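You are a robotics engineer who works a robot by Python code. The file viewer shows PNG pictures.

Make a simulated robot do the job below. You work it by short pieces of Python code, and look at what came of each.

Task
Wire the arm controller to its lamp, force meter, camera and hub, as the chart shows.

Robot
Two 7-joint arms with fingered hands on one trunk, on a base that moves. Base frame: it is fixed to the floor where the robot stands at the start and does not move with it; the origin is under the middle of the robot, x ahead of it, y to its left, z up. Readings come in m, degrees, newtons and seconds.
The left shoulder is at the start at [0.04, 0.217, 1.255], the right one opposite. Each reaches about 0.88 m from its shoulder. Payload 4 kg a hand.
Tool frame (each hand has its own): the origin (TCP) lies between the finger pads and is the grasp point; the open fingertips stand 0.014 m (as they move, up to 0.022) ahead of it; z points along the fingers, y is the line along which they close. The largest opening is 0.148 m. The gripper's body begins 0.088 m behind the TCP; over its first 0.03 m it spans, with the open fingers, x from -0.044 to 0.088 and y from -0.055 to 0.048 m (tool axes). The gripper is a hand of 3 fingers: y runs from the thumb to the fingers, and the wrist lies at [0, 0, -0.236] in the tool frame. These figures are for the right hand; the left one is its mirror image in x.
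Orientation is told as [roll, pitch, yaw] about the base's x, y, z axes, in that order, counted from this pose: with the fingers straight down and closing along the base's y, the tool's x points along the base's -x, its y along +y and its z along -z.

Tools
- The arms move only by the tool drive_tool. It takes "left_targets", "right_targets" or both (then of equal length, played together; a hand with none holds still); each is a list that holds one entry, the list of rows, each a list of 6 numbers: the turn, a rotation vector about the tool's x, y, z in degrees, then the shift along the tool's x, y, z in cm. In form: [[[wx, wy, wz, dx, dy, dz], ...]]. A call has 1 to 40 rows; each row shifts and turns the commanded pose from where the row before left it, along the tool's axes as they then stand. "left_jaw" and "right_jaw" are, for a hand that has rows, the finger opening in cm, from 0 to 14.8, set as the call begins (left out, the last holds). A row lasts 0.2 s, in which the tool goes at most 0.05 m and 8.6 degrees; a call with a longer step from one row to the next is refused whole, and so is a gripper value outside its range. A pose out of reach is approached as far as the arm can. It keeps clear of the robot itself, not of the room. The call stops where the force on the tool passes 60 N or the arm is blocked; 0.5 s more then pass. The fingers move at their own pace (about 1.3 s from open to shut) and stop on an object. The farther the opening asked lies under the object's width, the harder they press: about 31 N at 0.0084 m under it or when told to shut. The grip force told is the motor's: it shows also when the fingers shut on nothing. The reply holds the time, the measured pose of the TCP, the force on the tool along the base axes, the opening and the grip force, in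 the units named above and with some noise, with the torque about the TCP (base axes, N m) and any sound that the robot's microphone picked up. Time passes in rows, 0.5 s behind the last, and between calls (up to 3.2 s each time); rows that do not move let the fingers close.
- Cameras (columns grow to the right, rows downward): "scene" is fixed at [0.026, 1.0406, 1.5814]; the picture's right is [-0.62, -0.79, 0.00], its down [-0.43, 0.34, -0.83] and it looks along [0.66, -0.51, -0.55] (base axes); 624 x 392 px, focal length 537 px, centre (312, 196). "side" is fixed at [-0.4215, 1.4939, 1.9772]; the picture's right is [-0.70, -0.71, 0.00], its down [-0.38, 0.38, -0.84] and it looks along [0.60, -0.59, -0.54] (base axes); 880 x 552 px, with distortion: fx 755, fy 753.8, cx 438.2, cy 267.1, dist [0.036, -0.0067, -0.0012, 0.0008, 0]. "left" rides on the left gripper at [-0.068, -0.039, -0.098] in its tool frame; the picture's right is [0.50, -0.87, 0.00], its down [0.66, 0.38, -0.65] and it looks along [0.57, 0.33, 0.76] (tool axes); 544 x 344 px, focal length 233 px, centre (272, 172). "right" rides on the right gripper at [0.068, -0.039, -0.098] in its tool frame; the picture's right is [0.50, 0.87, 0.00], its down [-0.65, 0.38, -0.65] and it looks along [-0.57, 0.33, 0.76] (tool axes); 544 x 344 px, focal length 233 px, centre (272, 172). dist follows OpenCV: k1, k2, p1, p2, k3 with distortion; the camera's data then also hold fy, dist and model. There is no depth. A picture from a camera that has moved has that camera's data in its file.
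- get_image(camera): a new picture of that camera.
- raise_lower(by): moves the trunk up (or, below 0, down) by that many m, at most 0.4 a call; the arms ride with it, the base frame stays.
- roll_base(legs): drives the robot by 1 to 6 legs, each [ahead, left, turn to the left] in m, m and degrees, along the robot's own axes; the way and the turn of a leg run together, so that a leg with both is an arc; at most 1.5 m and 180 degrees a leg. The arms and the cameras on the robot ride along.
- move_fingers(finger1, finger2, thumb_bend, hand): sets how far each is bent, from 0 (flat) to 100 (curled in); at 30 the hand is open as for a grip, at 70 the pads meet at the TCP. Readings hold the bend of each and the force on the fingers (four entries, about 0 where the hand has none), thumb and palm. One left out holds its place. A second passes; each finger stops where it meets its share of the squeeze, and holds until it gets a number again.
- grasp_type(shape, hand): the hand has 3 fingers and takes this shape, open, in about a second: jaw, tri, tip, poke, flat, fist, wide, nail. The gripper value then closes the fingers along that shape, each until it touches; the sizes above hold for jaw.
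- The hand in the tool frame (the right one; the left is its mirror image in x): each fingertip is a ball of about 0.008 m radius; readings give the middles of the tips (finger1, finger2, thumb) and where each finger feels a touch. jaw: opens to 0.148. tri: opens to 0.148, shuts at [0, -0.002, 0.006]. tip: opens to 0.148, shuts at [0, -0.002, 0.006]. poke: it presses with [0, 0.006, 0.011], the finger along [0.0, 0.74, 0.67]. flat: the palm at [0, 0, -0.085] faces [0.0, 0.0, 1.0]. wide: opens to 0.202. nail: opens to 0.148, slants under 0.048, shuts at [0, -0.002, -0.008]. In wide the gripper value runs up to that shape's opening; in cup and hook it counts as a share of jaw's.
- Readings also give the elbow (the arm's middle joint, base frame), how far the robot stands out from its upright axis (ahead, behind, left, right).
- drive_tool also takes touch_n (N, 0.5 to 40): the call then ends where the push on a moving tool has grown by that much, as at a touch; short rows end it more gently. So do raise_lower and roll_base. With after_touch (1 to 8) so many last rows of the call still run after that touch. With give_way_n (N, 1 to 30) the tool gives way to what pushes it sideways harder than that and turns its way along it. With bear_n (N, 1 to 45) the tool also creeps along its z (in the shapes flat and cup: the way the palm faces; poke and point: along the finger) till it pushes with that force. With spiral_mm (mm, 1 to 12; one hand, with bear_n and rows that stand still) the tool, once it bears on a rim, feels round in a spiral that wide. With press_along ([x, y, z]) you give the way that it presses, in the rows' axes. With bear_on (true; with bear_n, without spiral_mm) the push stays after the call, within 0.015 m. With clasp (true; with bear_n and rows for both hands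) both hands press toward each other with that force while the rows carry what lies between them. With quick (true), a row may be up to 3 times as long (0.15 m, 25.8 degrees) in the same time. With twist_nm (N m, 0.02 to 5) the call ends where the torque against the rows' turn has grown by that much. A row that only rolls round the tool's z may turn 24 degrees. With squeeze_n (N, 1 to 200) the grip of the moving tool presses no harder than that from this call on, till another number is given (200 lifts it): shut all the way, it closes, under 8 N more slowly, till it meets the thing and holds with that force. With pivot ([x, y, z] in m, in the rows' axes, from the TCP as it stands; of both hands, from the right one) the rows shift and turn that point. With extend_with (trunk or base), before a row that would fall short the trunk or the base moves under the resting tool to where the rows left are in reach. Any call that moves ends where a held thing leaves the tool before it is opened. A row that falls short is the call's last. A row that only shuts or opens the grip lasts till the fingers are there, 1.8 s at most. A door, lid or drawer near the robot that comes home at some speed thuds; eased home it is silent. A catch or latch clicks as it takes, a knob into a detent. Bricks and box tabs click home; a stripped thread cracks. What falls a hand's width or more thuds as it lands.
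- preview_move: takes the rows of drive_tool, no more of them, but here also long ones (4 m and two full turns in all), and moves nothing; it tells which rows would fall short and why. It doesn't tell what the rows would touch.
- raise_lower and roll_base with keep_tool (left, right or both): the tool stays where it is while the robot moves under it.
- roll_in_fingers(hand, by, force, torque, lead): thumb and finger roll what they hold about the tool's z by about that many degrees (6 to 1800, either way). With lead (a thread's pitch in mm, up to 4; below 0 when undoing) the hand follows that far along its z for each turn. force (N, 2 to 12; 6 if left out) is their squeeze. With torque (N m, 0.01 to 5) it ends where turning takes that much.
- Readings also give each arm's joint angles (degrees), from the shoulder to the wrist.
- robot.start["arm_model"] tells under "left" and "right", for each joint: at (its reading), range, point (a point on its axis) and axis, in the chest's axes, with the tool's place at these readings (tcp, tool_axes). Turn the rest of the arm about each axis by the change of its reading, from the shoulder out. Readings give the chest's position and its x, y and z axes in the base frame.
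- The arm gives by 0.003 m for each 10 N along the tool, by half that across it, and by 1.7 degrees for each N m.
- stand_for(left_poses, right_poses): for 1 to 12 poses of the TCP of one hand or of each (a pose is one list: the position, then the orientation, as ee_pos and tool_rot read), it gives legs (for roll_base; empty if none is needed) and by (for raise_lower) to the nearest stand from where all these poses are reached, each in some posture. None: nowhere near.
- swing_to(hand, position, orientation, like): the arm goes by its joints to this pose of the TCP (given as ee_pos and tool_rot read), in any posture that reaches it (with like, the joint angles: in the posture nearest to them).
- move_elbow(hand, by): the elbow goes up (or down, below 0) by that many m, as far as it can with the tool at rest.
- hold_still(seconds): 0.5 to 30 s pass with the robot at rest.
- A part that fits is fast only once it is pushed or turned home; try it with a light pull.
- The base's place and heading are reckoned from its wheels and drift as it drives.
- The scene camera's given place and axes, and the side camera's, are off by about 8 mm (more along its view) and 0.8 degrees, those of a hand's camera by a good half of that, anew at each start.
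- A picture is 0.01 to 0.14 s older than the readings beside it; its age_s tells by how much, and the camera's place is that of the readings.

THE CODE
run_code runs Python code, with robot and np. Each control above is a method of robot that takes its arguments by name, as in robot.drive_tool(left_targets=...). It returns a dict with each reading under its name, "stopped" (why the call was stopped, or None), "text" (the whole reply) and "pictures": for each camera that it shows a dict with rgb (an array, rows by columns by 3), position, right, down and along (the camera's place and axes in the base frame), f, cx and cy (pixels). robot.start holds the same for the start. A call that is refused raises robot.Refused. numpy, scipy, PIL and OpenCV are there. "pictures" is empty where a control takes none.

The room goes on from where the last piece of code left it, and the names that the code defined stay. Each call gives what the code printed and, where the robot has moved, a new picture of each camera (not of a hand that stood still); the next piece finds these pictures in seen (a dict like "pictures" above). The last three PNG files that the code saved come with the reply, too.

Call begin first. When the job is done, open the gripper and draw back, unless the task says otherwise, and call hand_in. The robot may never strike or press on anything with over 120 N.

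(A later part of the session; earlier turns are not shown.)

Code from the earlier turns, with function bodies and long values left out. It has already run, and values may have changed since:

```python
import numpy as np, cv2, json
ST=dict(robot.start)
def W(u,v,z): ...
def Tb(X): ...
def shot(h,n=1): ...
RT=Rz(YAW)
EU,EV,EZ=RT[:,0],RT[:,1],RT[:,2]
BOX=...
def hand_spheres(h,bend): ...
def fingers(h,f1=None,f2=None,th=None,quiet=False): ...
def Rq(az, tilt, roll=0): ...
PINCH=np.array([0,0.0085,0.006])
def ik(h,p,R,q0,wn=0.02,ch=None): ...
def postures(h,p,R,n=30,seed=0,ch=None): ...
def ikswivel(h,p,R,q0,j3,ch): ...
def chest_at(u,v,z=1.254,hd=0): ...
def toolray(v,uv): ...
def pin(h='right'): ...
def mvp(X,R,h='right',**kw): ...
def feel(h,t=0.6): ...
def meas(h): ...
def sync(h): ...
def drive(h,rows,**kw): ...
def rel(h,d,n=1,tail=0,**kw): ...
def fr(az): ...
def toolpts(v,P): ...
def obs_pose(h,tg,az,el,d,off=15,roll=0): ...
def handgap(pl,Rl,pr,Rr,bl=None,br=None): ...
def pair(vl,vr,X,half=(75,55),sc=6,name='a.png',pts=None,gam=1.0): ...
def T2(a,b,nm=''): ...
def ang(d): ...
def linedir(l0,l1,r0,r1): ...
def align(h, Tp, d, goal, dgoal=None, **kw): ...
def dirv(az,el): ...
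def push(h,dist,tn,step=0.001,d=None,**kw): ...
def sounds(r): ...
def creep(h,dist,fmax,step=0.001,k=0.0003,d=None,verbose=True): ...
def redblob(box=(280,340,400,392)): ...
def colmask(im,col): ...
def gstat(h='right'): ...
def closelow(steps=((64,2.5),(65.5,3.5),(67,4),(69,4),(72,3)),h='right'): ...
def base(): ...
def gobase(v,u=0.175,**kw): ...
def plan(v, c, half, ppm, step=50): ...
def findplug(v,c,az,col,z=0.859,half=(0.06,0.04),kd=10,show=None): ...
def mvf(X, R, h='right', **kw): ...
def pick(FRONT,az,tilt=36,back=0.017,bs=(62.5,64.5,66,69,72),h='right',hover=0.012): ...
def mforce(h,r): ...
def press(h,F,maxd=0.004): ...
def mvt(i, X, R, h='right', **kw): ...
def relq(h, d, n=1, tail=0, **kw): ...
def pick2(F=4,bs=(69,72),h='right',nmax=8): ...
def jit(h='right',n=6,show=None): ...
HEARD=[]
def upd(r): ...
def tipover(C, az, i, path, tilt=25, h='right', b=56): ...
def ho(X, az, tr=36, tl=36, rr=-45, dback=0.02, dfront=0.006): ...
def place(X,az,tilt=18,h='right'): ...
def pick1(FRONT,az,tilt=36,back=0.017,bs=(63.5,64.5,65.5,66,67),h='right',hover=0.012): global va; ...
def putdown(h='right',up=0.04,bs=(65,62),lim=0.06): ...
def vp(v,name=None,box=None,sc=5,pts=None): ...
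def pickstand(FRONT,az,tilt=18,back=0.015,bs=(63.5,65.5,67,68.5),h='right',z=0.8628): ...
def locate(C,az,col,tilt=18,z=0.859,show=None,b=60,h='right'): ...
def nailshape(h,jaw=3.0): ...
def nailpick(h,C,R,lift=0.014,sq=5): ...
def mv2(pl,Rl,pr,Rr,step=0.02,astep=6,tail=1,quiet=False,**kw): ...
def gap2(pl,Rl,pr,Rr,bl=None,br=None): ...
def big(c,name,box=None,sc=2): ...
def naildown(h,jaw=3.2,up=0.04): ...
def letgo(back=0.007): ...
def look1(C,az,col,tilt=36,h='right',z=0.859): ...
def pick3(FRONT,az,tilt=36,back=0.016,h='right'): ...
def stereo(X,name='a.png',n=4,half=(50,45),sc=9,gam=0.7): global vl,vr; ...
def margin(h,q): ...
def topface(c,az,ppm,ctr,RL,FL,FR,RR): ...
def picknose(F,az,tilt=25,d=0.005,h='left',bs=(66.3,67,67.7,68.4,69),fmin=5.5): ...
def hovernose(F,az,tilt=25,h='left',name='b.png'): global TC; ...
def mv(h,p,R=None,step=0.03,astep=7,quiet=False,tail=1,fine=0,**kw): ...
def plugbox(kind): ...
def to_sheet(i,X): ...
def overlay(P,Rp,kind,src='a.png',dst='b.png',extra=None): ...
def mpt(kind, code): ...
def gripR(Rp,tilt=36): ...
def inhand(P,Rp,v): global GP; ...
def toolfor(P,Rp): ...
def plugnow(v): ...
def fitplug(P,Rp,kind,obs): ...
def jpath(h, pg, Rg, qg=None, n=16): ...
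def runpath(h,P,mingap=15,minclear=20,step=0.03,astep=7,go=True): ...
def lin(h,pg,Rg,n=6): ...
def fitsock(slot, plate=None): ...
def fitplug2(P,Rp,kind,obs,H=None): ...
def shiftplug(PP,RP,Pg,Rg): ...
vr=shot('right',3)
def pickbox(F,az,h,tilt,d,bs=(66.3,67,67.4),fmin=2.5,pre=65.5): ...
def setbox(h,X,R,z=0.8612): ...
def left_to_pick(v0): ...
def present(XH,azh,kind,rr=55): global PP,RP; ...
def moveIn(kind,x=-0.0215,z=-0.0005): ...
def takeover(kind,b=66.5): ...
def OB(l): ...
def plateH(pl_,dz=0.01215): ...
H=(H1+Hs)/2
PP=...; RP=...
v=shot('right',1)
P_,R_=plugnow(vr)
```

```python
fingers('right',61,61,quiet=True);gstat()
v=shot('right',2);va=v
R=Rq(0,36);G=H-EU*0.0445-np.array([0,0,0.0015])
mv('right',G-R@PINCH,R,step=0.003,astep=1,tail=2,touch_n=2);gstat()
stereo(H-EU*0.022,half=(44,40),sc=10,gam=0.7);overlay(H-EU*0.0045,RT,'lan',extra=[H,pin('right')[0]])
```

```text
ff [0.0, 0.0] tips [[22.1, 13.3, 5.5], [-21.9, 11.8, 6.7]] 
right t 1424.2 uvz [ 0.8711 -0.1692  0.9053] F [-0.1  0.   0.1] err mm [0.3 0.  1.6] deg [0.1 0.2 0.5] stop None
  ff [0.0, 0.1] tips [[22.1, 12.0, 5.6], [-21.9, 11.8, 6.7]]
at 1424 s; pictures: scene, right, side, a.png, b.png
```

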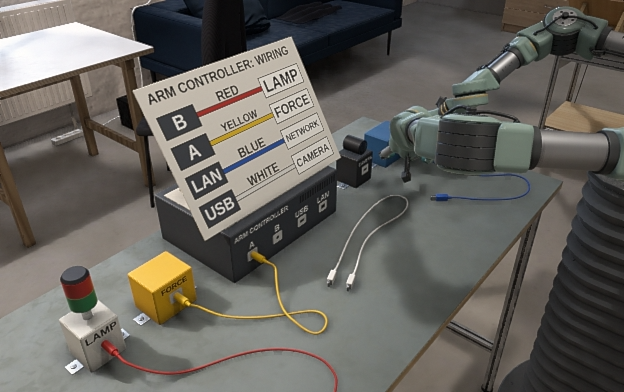

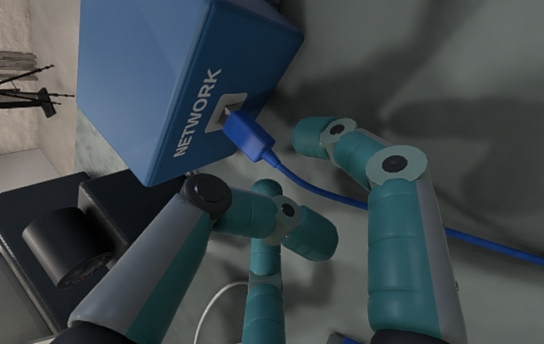

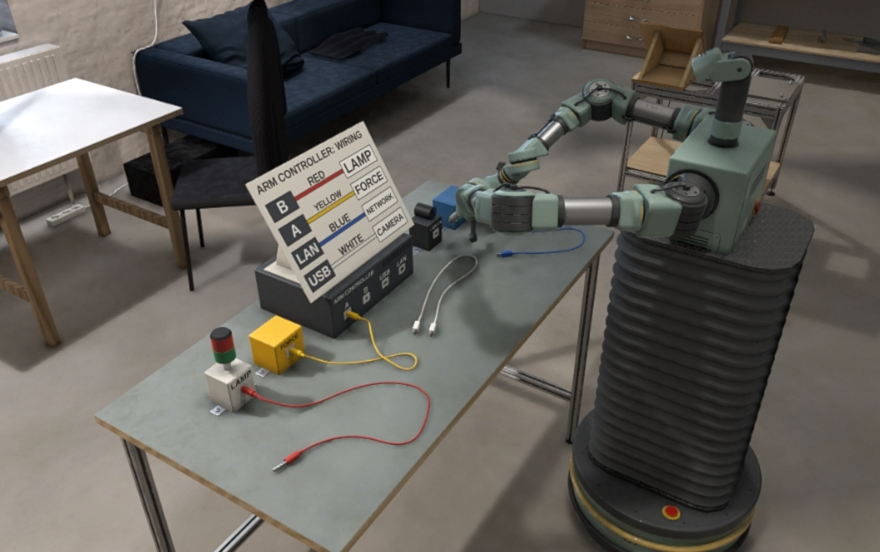

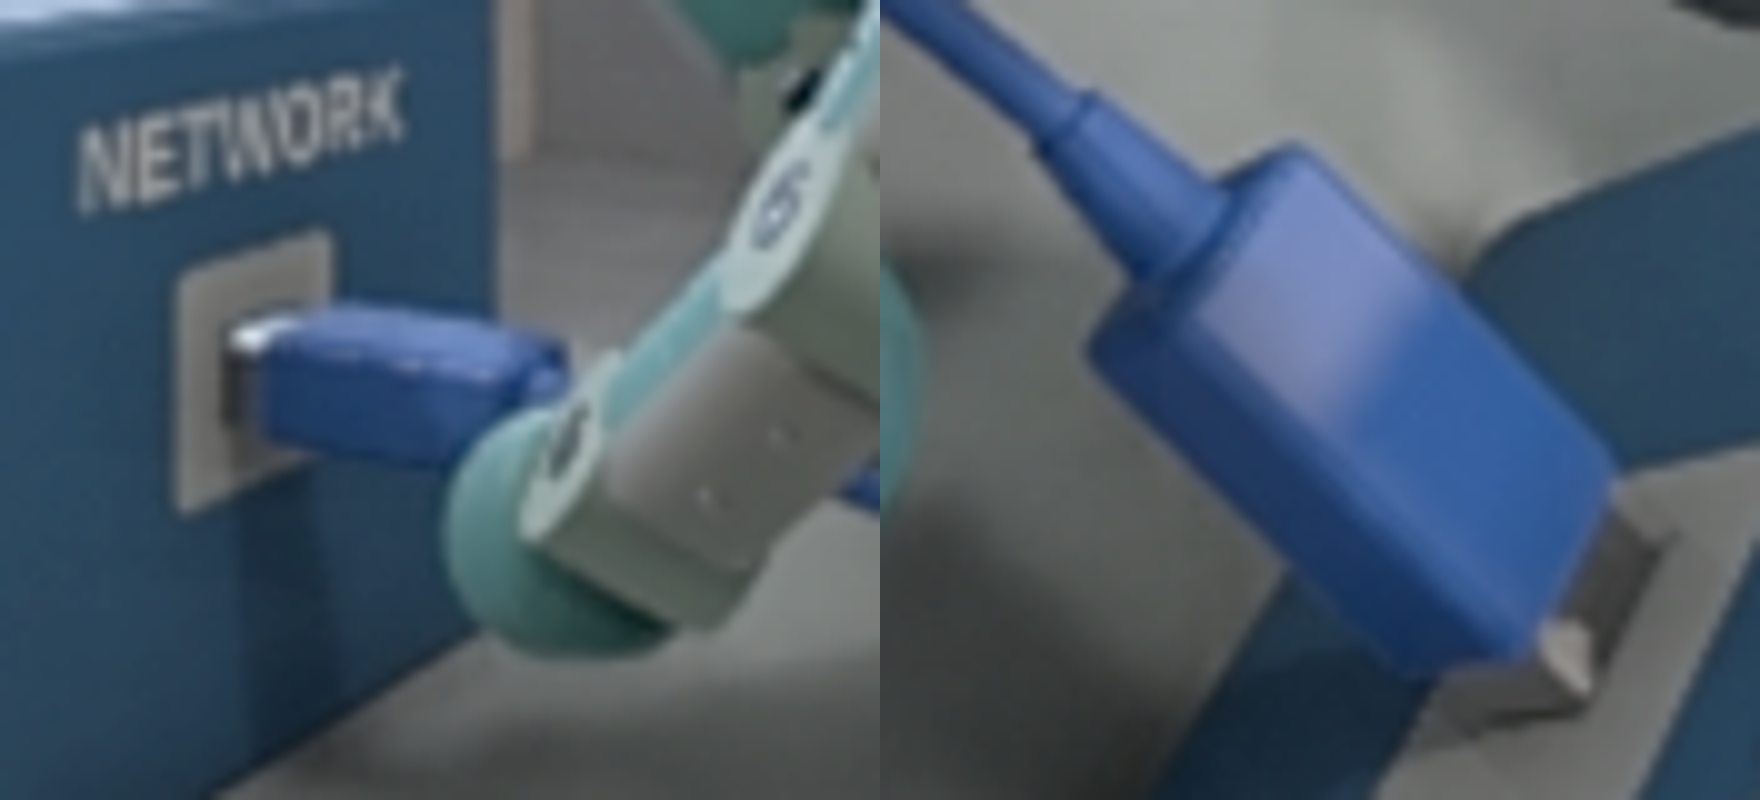

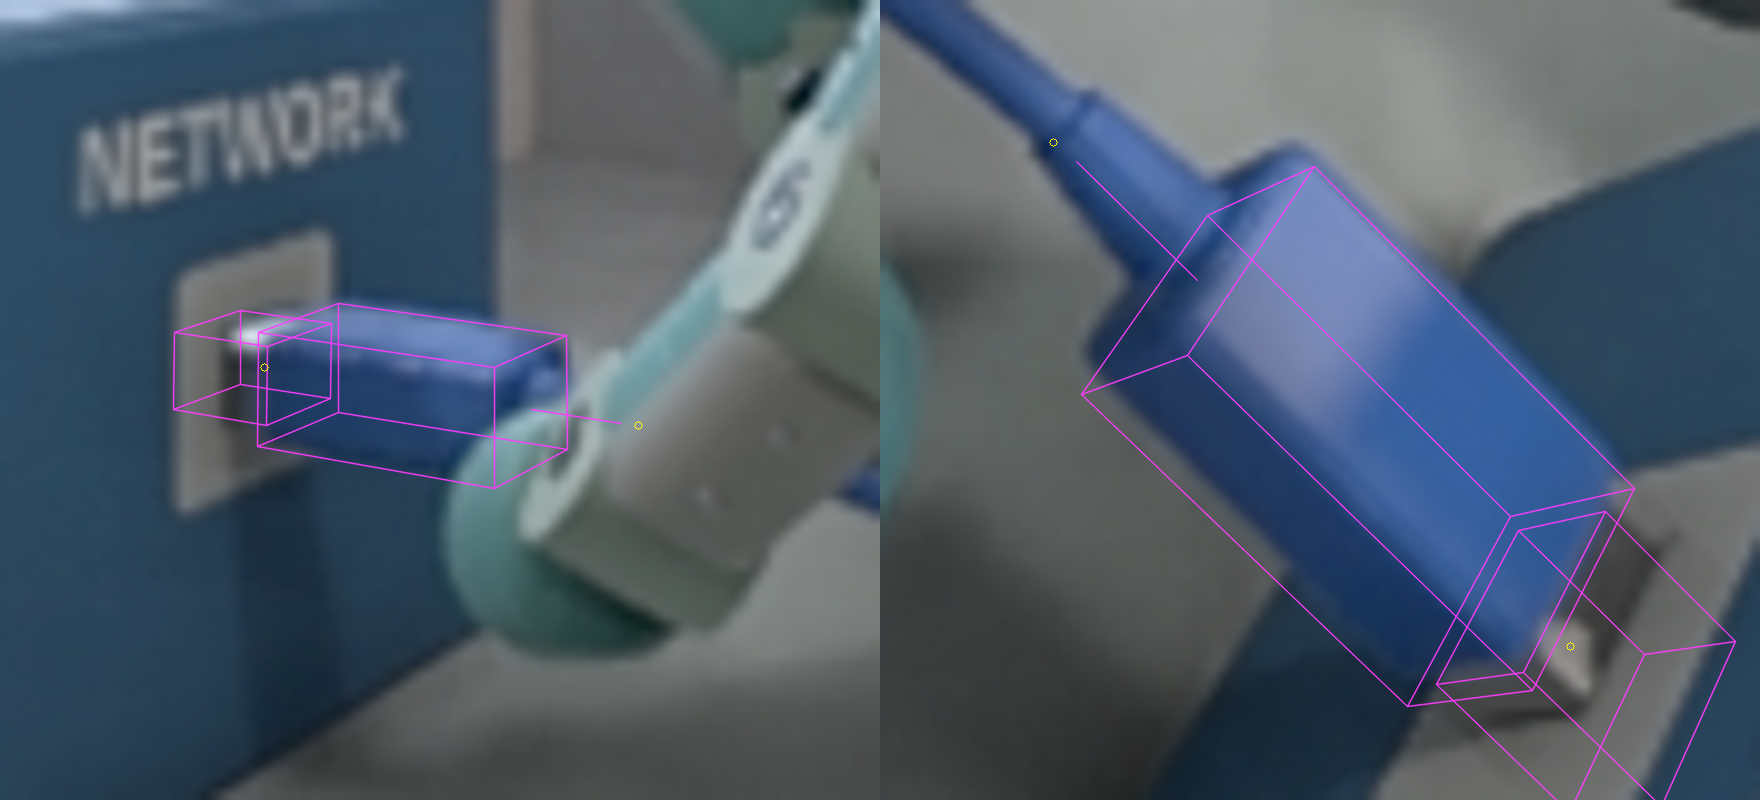

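```python
rel('right',W(-0.002,0,-0.001),1,tail=2)
for b in (65,67,68.3,69.2):
    fingers('right',b,b,quiet=True);print(b,end='');gstat()
    if min(ST['right_finger forces'][:2])>0.8: break
def shove(dist,fmax=16,step=0.001,dz=0.00007):
    s=0
    while s<dist-1e-9:
        r=rel('right',W(step,0,dz),1,tail=2);s+=step;f=Tb(r['right_mean force']);t=np.array(ST['right_fingertips'][:2])*1000
        print('%.0f'%(s*1000),f.round(1),ST['right_finger forces'][:2],'gap %.1f'%(t[0,0]-t[1,0]),t.mean(0).round(1),sounds(r) or '',r['stopped'] or '')
        if sounds(r) or -f[0]>fmax or r['stopped']: break
    return r
r=shove(0.020,14)
stereo(H-EU*0.022,half=(44,40),sc=10,gam=0.7);overlay(H,RT,'lan',extra=[H,pin('right')[0]])
```

```text
65  ff [0.0, 0.0] tips [[14.5, 8.4, 5.7], [-15.1, 8.6, 6.9]] 
67  ff [0.0, 0.0] tips [[11.6, 7.6, 6.3], [-11.8, 6.5, 5.9]] 
68.3  ff [0.1, 0.3] tips [[9.9, 5.6, 5.6], [-10.7, 6.5, 5.6]] 
69.2  ff [2.8, 2.9] tips [[9.7, 4.9, 6.4], [-9.3, 4.5, 5.8]] contact dz mm [-0.5 -0.2]
1 [-1.9 -0.2  0.1] [2.9, 2.8] gap 17.2 [-0.8  4.   5.1]  
2 [-3.2  0.  -0. ] [3.2, 2.9] gap 19.0 [-0.8  4.6  5.1]  
3 [-4.6 -0.1  0.3] [3.5, 3.4] gap 19.0 [-0.8  4.6  5.1]  
4 [-4.6  0.1  0.4] [3.6, 3.9] gap 18.5 [1.8 4.5 6.9]  
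5 [-6. -0. -0.] [4.3, 4.6] gap 18.5 [1.8 4.5 6.9]  
6 [-5.5 -0.   0.2] [2.5, 1.4] gap 19.4 [-3.5  7.9  6.4]  
7 [-5.8  0.2  0.1] [7.1, 4.9] gap 18.9 [3.7 3.  6.6]  
8 [-6.1 -1.2  0.3] [4.9, 4.7] gap 19.0 [-3.9  5.8  5.9]  
9 [-8.1  0.3  0.3] [7.9, 6.1] gap 19.3 [5.5 4.4 6.4]  
10 [-12.1  -0.1  -0.2] [9.5, 6.6] gap 19.7 [4.4 3.4 5.4]  
11 [-13.   -0.   -0.7] [9.7, 6.9] gap 19.2 [4.2 3.4 6.2]  
12 [-9.  -2.8  0.5] [8.8, 6.3] gap 17.4 [-3.8  6.5  6.5]  
13 [-9.   1.4  0.3] [2.2, 5.2] gap 20.0 [-0.8  5.8  6.9]  stopped in row 3 (right hand): the held thing left the tool; the commanded pose is now the measured one
at 1442 s; pictures: scene, right, side, a.png, b.png
```

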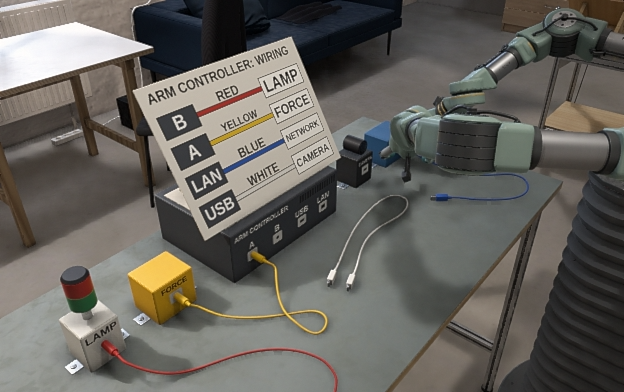

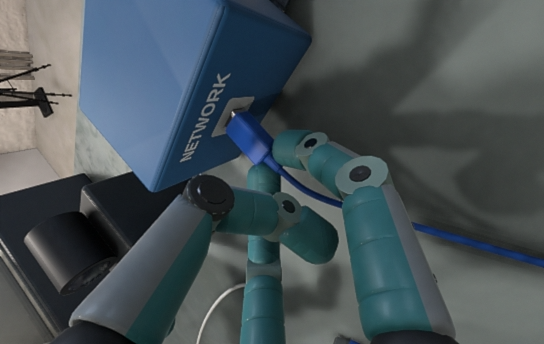

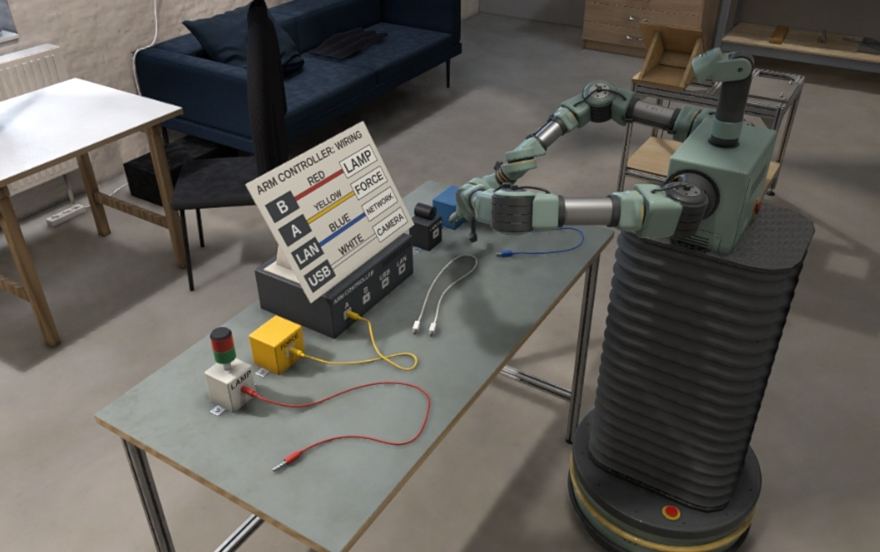

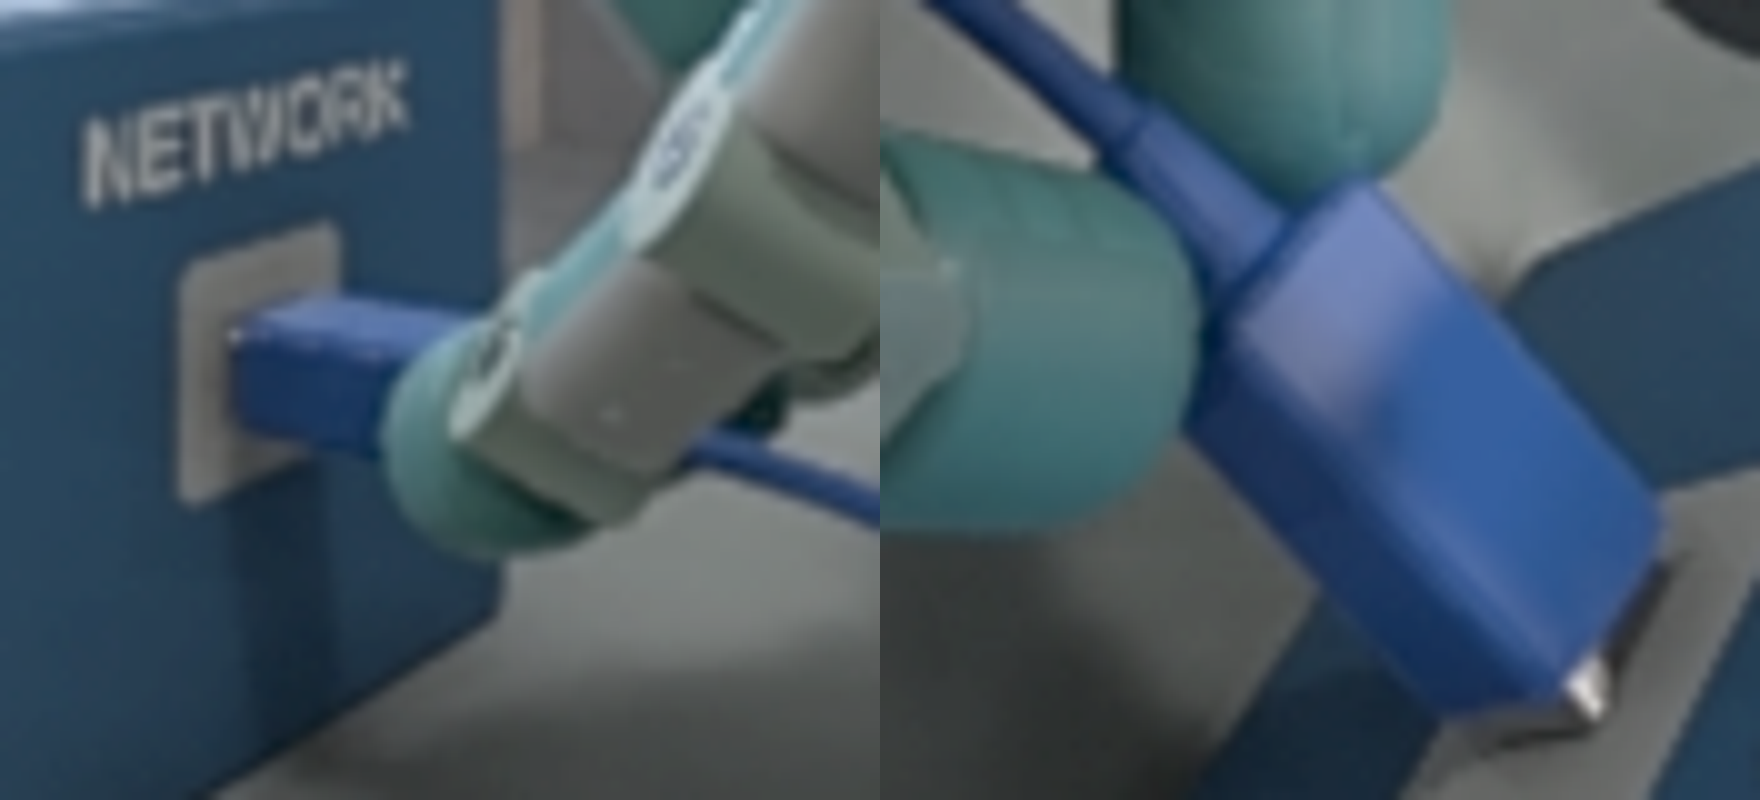

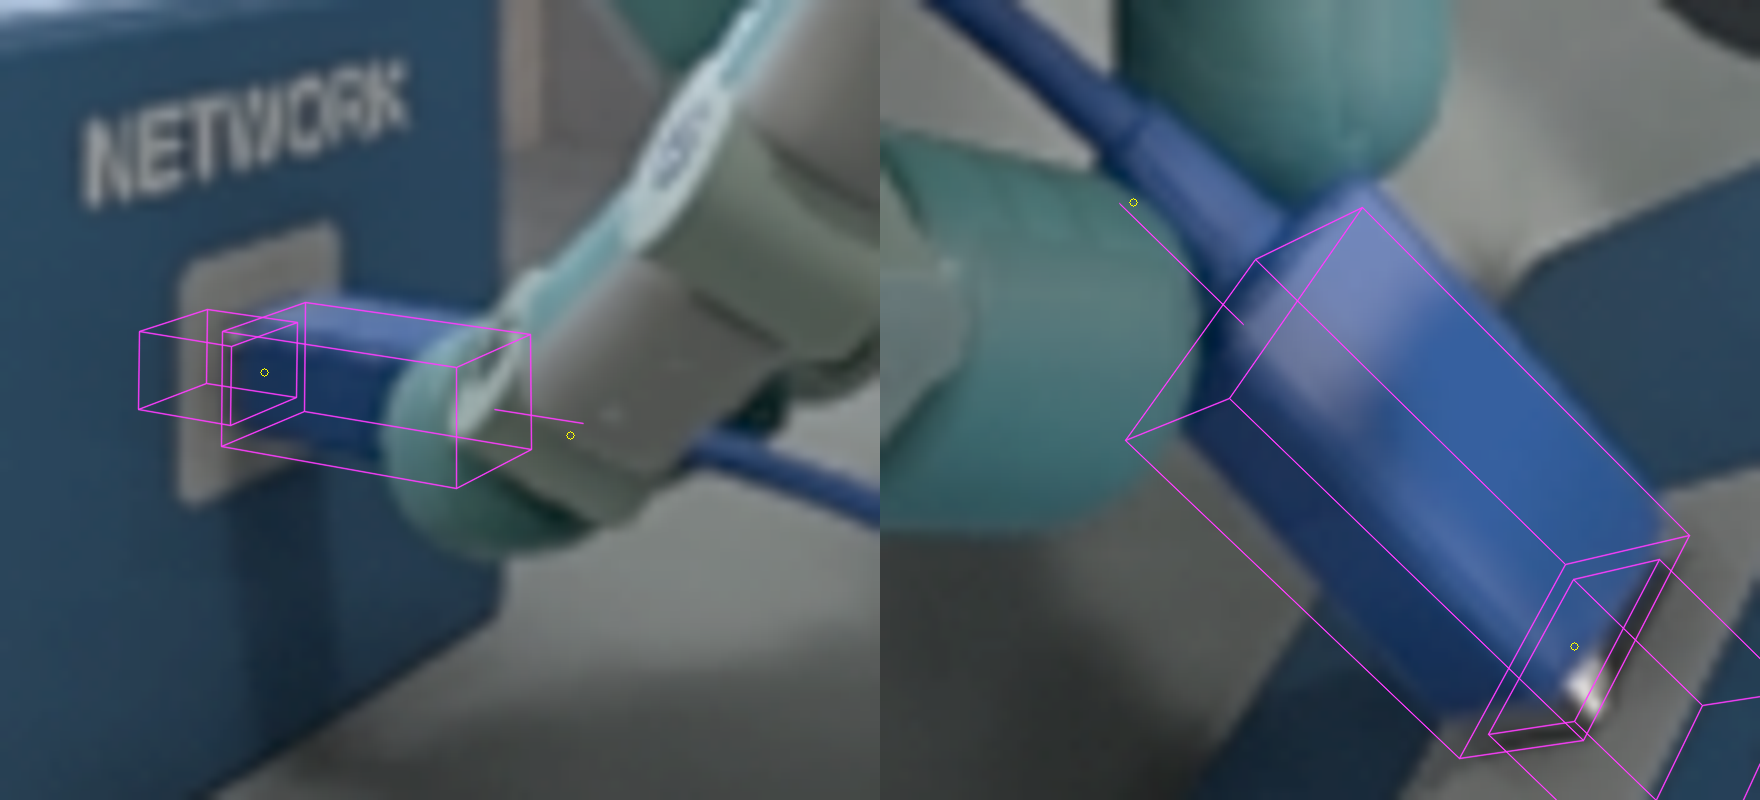

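```python
r=relq('right',W(-0.007,0,0),4,tail=2);print(feel('right').round(1),end='');gstat()
fingers('right',63,63,quiet=True);gstat()
G=H-EU*0.0445+np.array([0,0,-0.0003]);R=Rq(0,36)
mv('right',G-R@PINCH,R,step=0.002,tail=2,touch_n=3);print(Tb(pin('right')[0]-H))
for b in (67,70,75):
    fingers('right',b,b,quiet=True);print(b,ST['right_bend'],end='');gstat()
print(feel('right').round(1),end='');gstat()
stereo(H-EU*0.022,half=(44,40),sc=10,gam=0.7,n=2);overlay(H,RT,'lan',extra=[H,pin('right')[0]])
```

```text
[-2.1  1.2 -0.7]  ff [0.6, 3.1] tips [[9.0, 5.3, 5.3], [-9.2, -3.6, 4.9]] contact dz mm [-0.7 -2.8]
  ff [0.0, 0.0] tips [[18.5, 11.9, 6.0], [-18.5, 9.9, 5.7]] 
right t 1446.6 uvz [ 0.8718 -0.1694  0.905 ] F [-0.2  0.   1.2] err mm [ 1.  -0.3  0.2] deg [ 0.  -0.4 -0.2] stop None
[-0.0425 -0.     -0.0006]
67 [67.0, 67.0, 100.0]  ff [0.0, 0.2] tips [[11.3, 7.2, 6.2], [-13.3, 6.9, 6.0]] 
70 [70.0, 69.0, 100.0]  ff [5.5, 5.6] tips [[8.1, 2.8, 5.8], [-8.1, 3.7, 7.6]] contact dz mm [-1.4  0.1]
75 [70.0, 70.0, 100.0]  ff [4.5, 5.1] tips [[8.4, 2.2, 5.4], [-8.6, 3.1, 5.9]] contact dz mm [-1.3 -0.1]
[-2.8  0.2  0. ]  ff [4.5, 5.0] tips [[8.4, 2.2, 5.4], [-8.6, 3.1, 5.9]] contact dz mm [-0.7 -0.2]
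at 1450 s; pictures: scene, right, side, a.png, b.png
```

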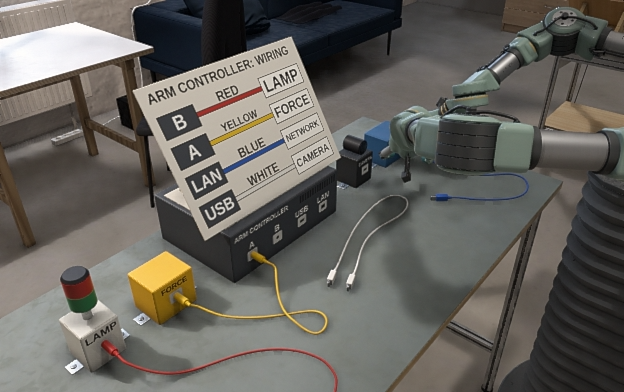

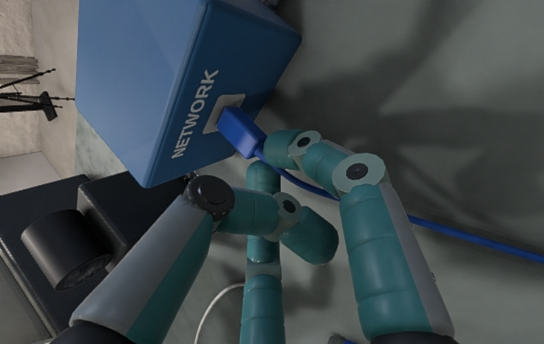

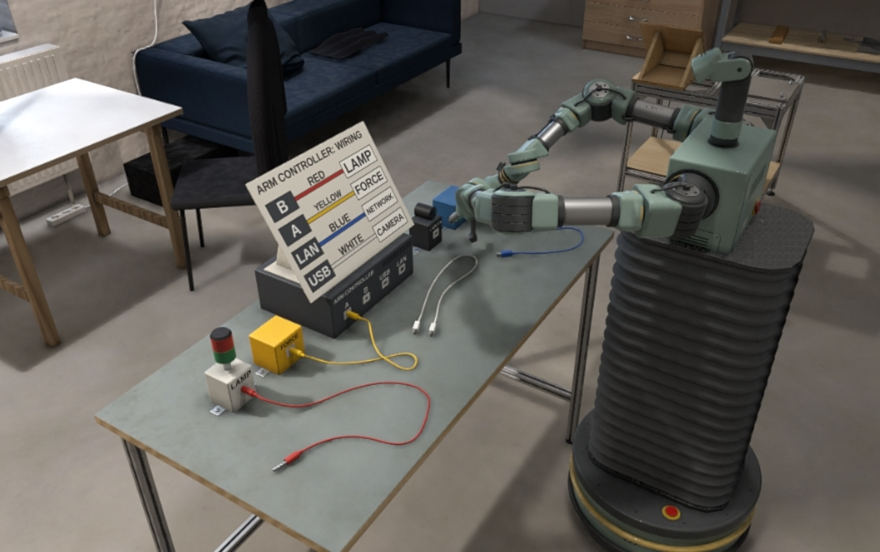

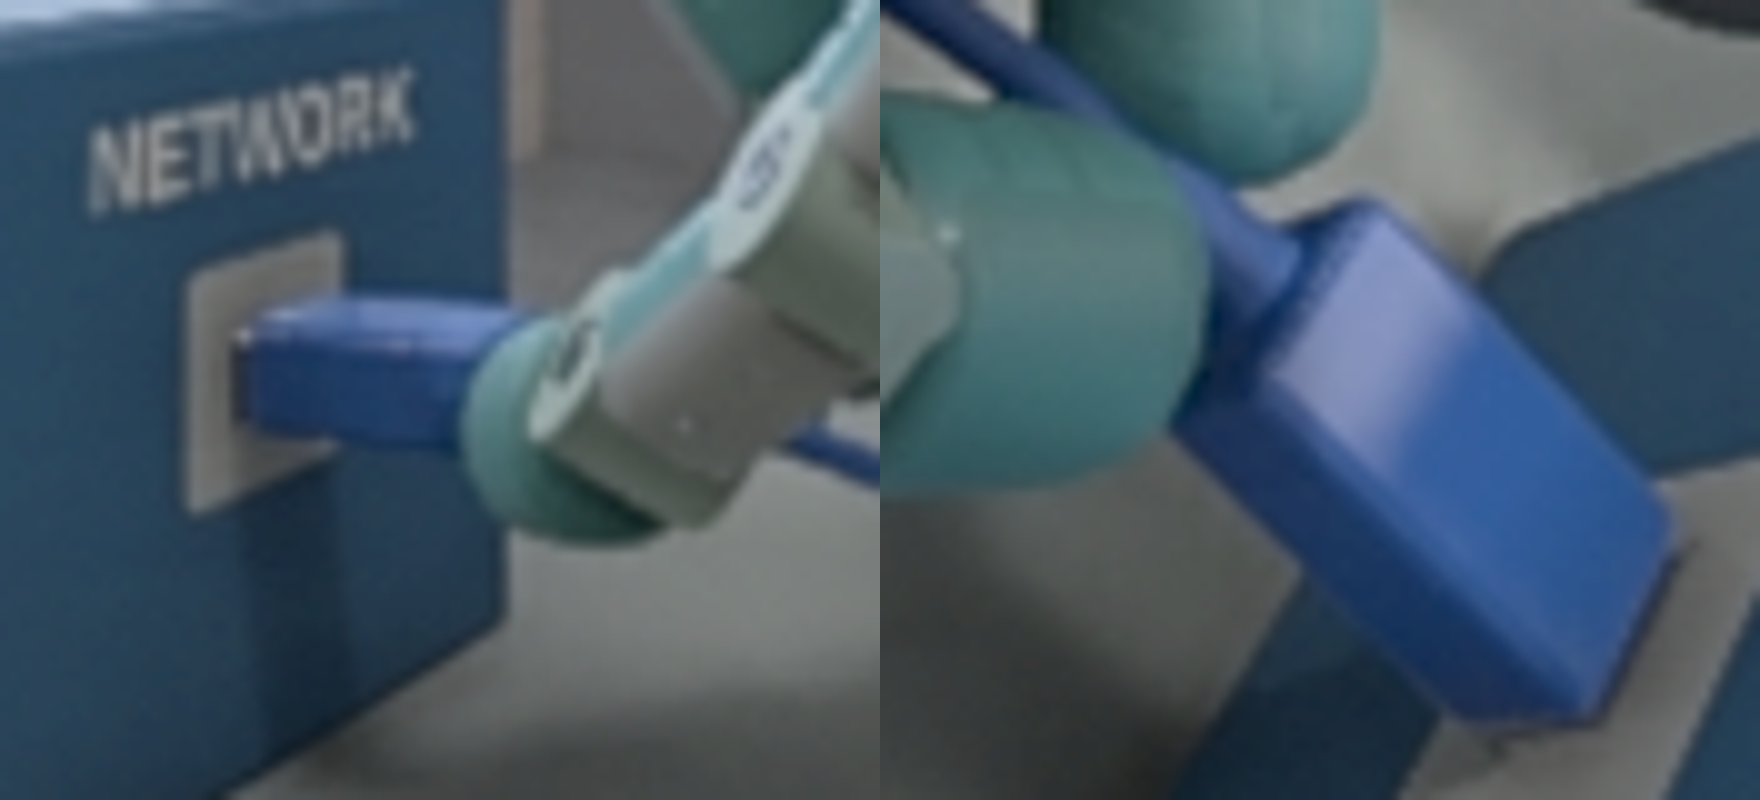

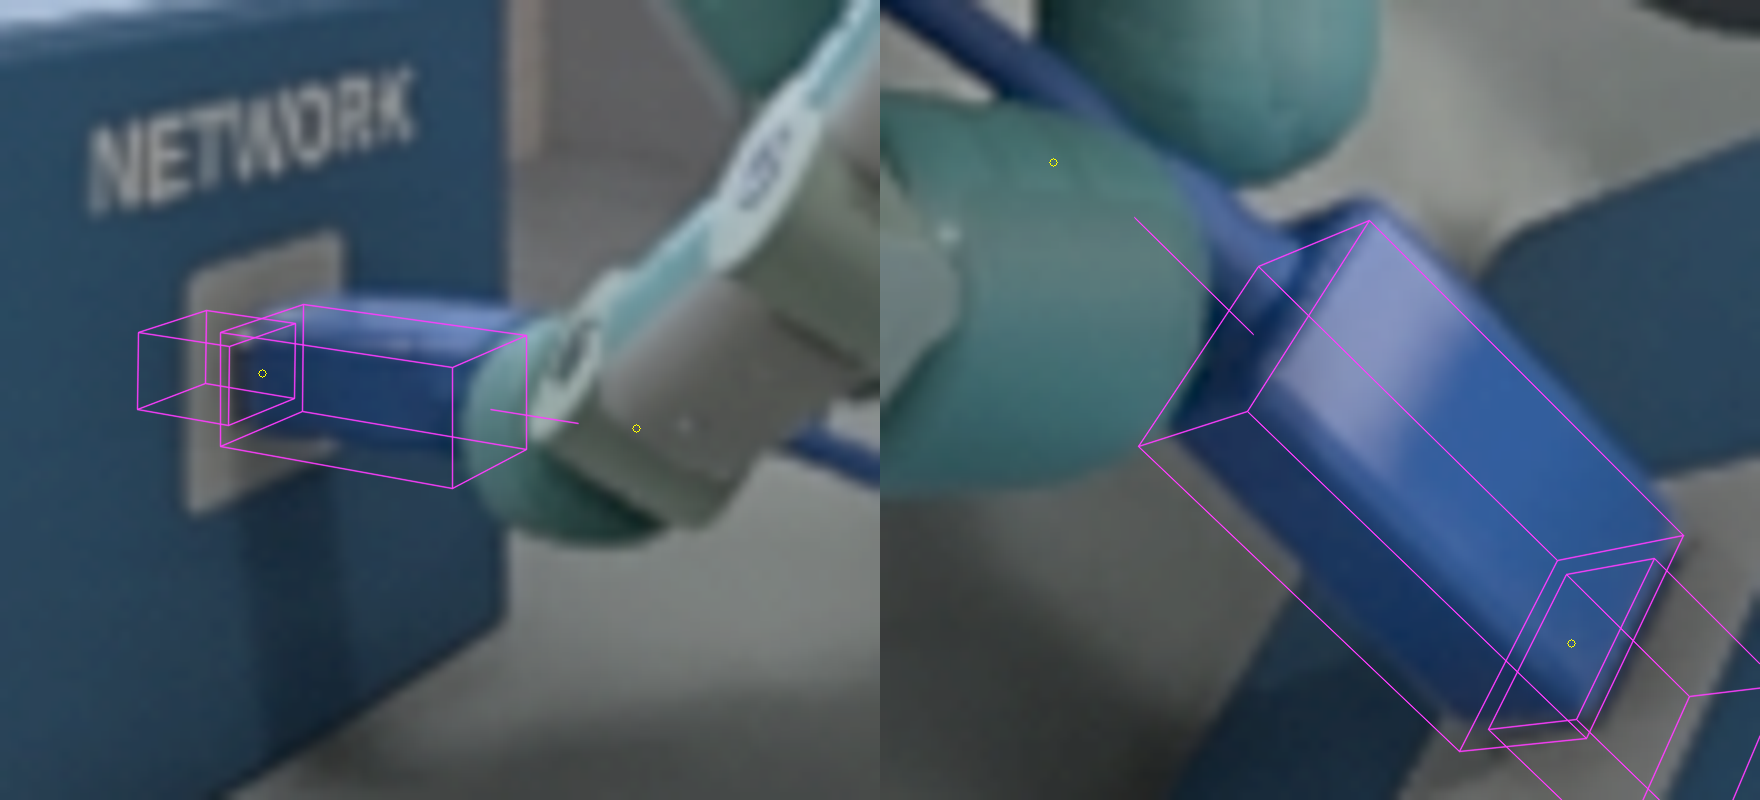

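```python
rel('right',W(0,0,-0.002),2,tail=1)
r=rel('right',W(0.020,0,0.0008),14,touch_n=18);print(r['stopped'],sounds(r),Tb(r['right_ft_force']).round(1),Tb(pin('right')[0]-H));gstat()
print(feel('right').round(1));gstat()
stereo(H-EU*0.022,half=(44,40),sc=10,gam=0.7,n=2);overlay(H,RT,'lan',extra=[H,pin('right')[0]]);print(HEARD)
```

```text
** heard: snap
stopped in row 14 (right hand): the force on the tool changed by as much as was asked; the commanded pose now lies on the row's line, as far along as the tool got ['heard: snap'] [-10.2  -0.8   0.6] [-0.0336  0.0006 -0.0025]
  ff [9.2, 7.7] tips [[9.2, 5.6, 4.9], [-9.7, 6.5, 5.1]] contact dz mm [-3.9 -3.1]
[-9.6 -0.4 -0.2]
  ff [8.6, 7.8] tips [[9.2, 5.6, 4.9], [-8.9, 6.8, 5.7]] contact dz mm [-3.7 -2.4]
[(956.5, 'heard: snap'), (1079.8, 'heard: snap'), (1454.4, 'heard: snap')]
at 1455 s; pictures: scene, right, side, a.png, b.png
```

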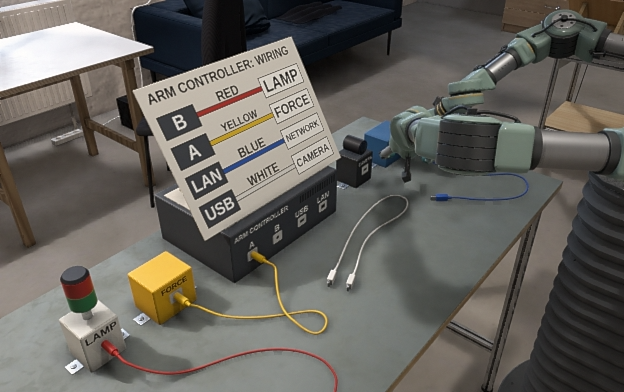

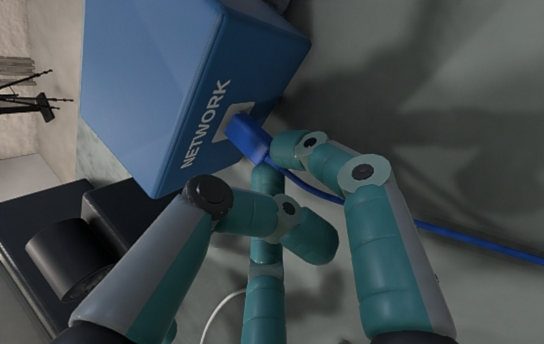

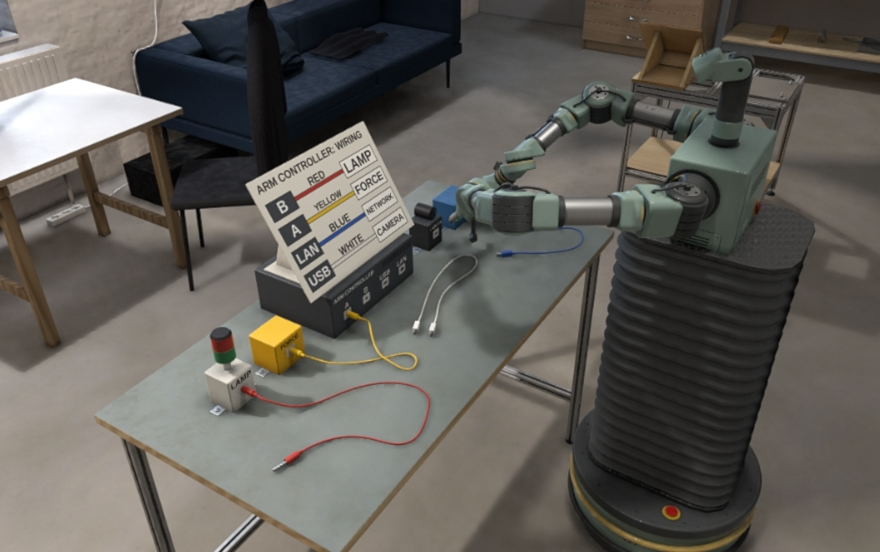

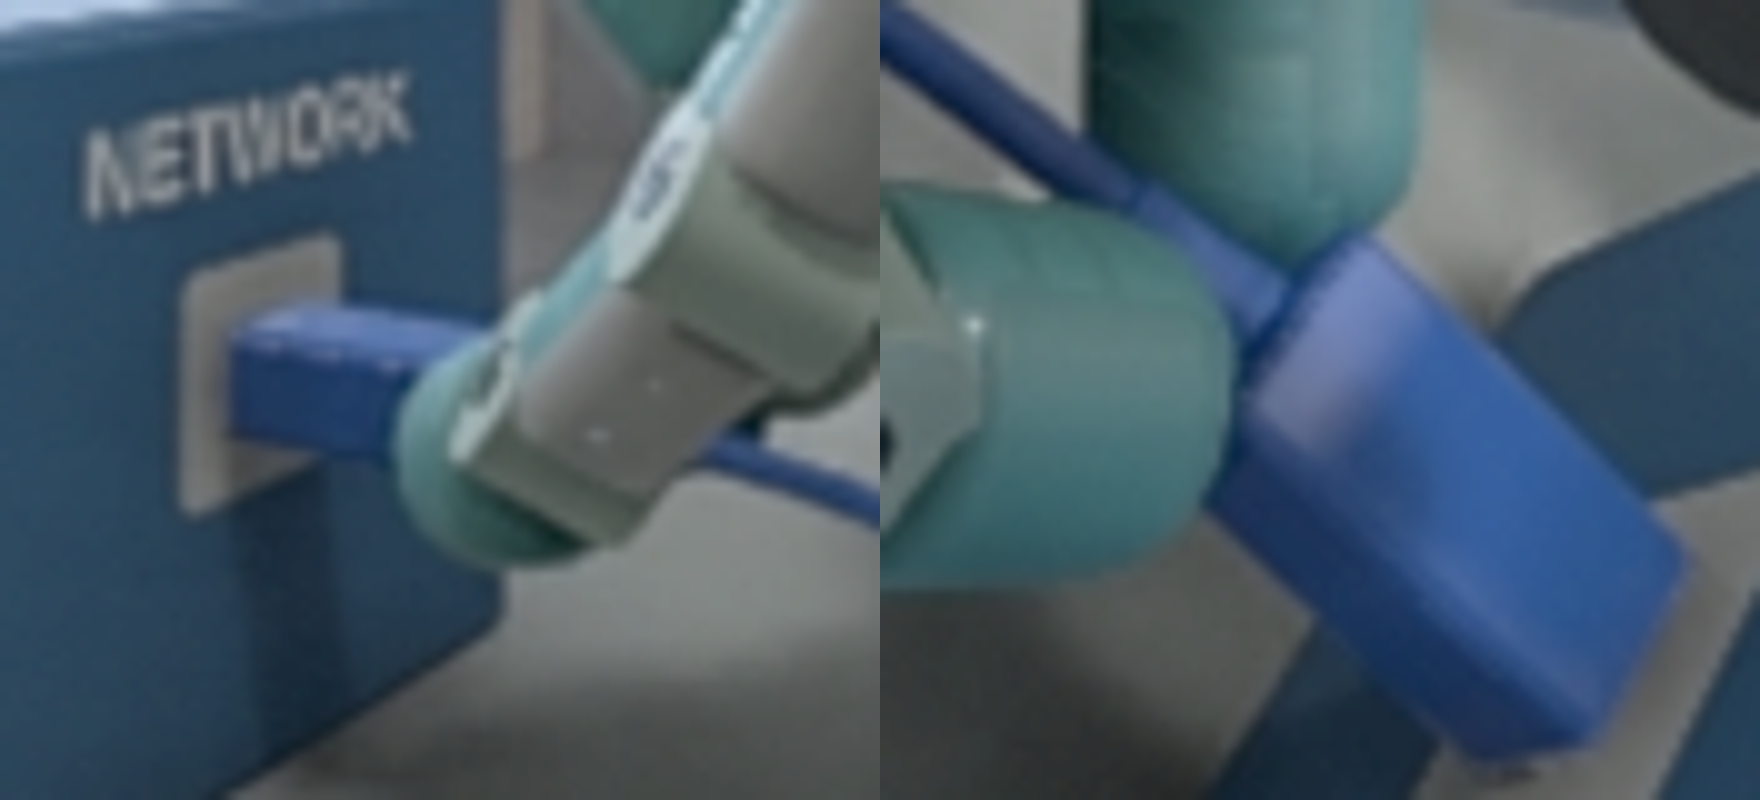

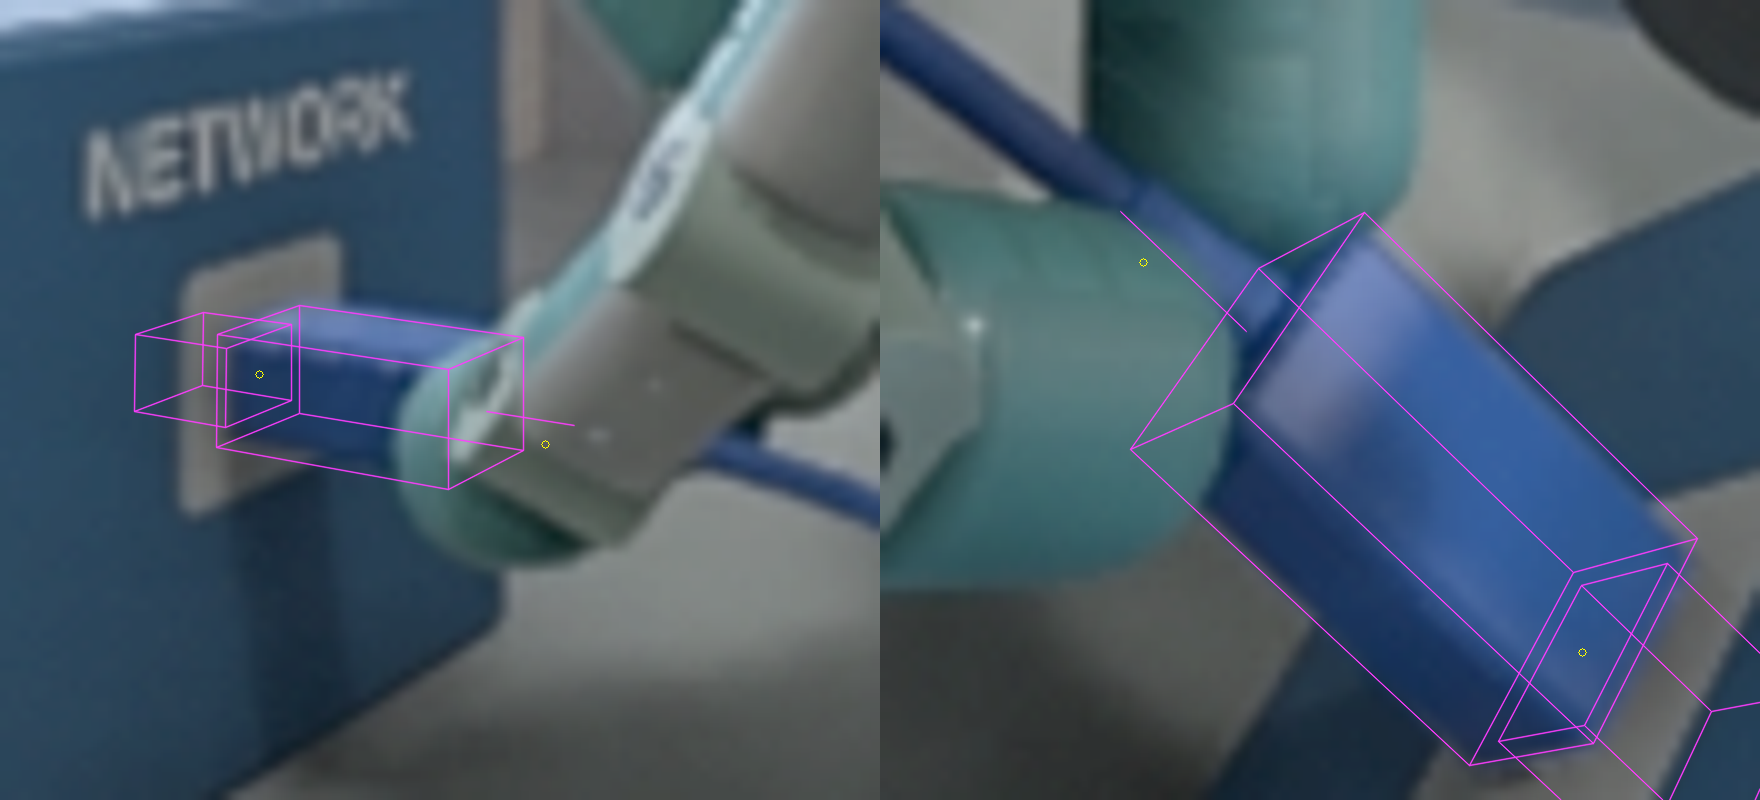

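```python
letgo(0.006)
HN=H.copy();BOX['plugN']=[(0.87,0.92),(-0.182,-0.156),(0.85,0.906)]
stereo(H-EU*0.022,half=(44,40),sc=10,gam=0.7,n=2)
print(base())
```

```text
[-1.6 -0.6  0.1]  ff [6.1, 5.5] tips [[9.8, 2.8, 5.5], [-9.0, 3.9, 5.2]] contact dz mm [-1.8 -1.6]
  ff [0.0, 0.1] tips [[21.6, 12.2, 6.2], [-21.9, 12.5, 6.6]] 
(array([ 0.2083, -0.1684]), 13.1)
at 1460 s; pictures: scene, right, side, a.png
```

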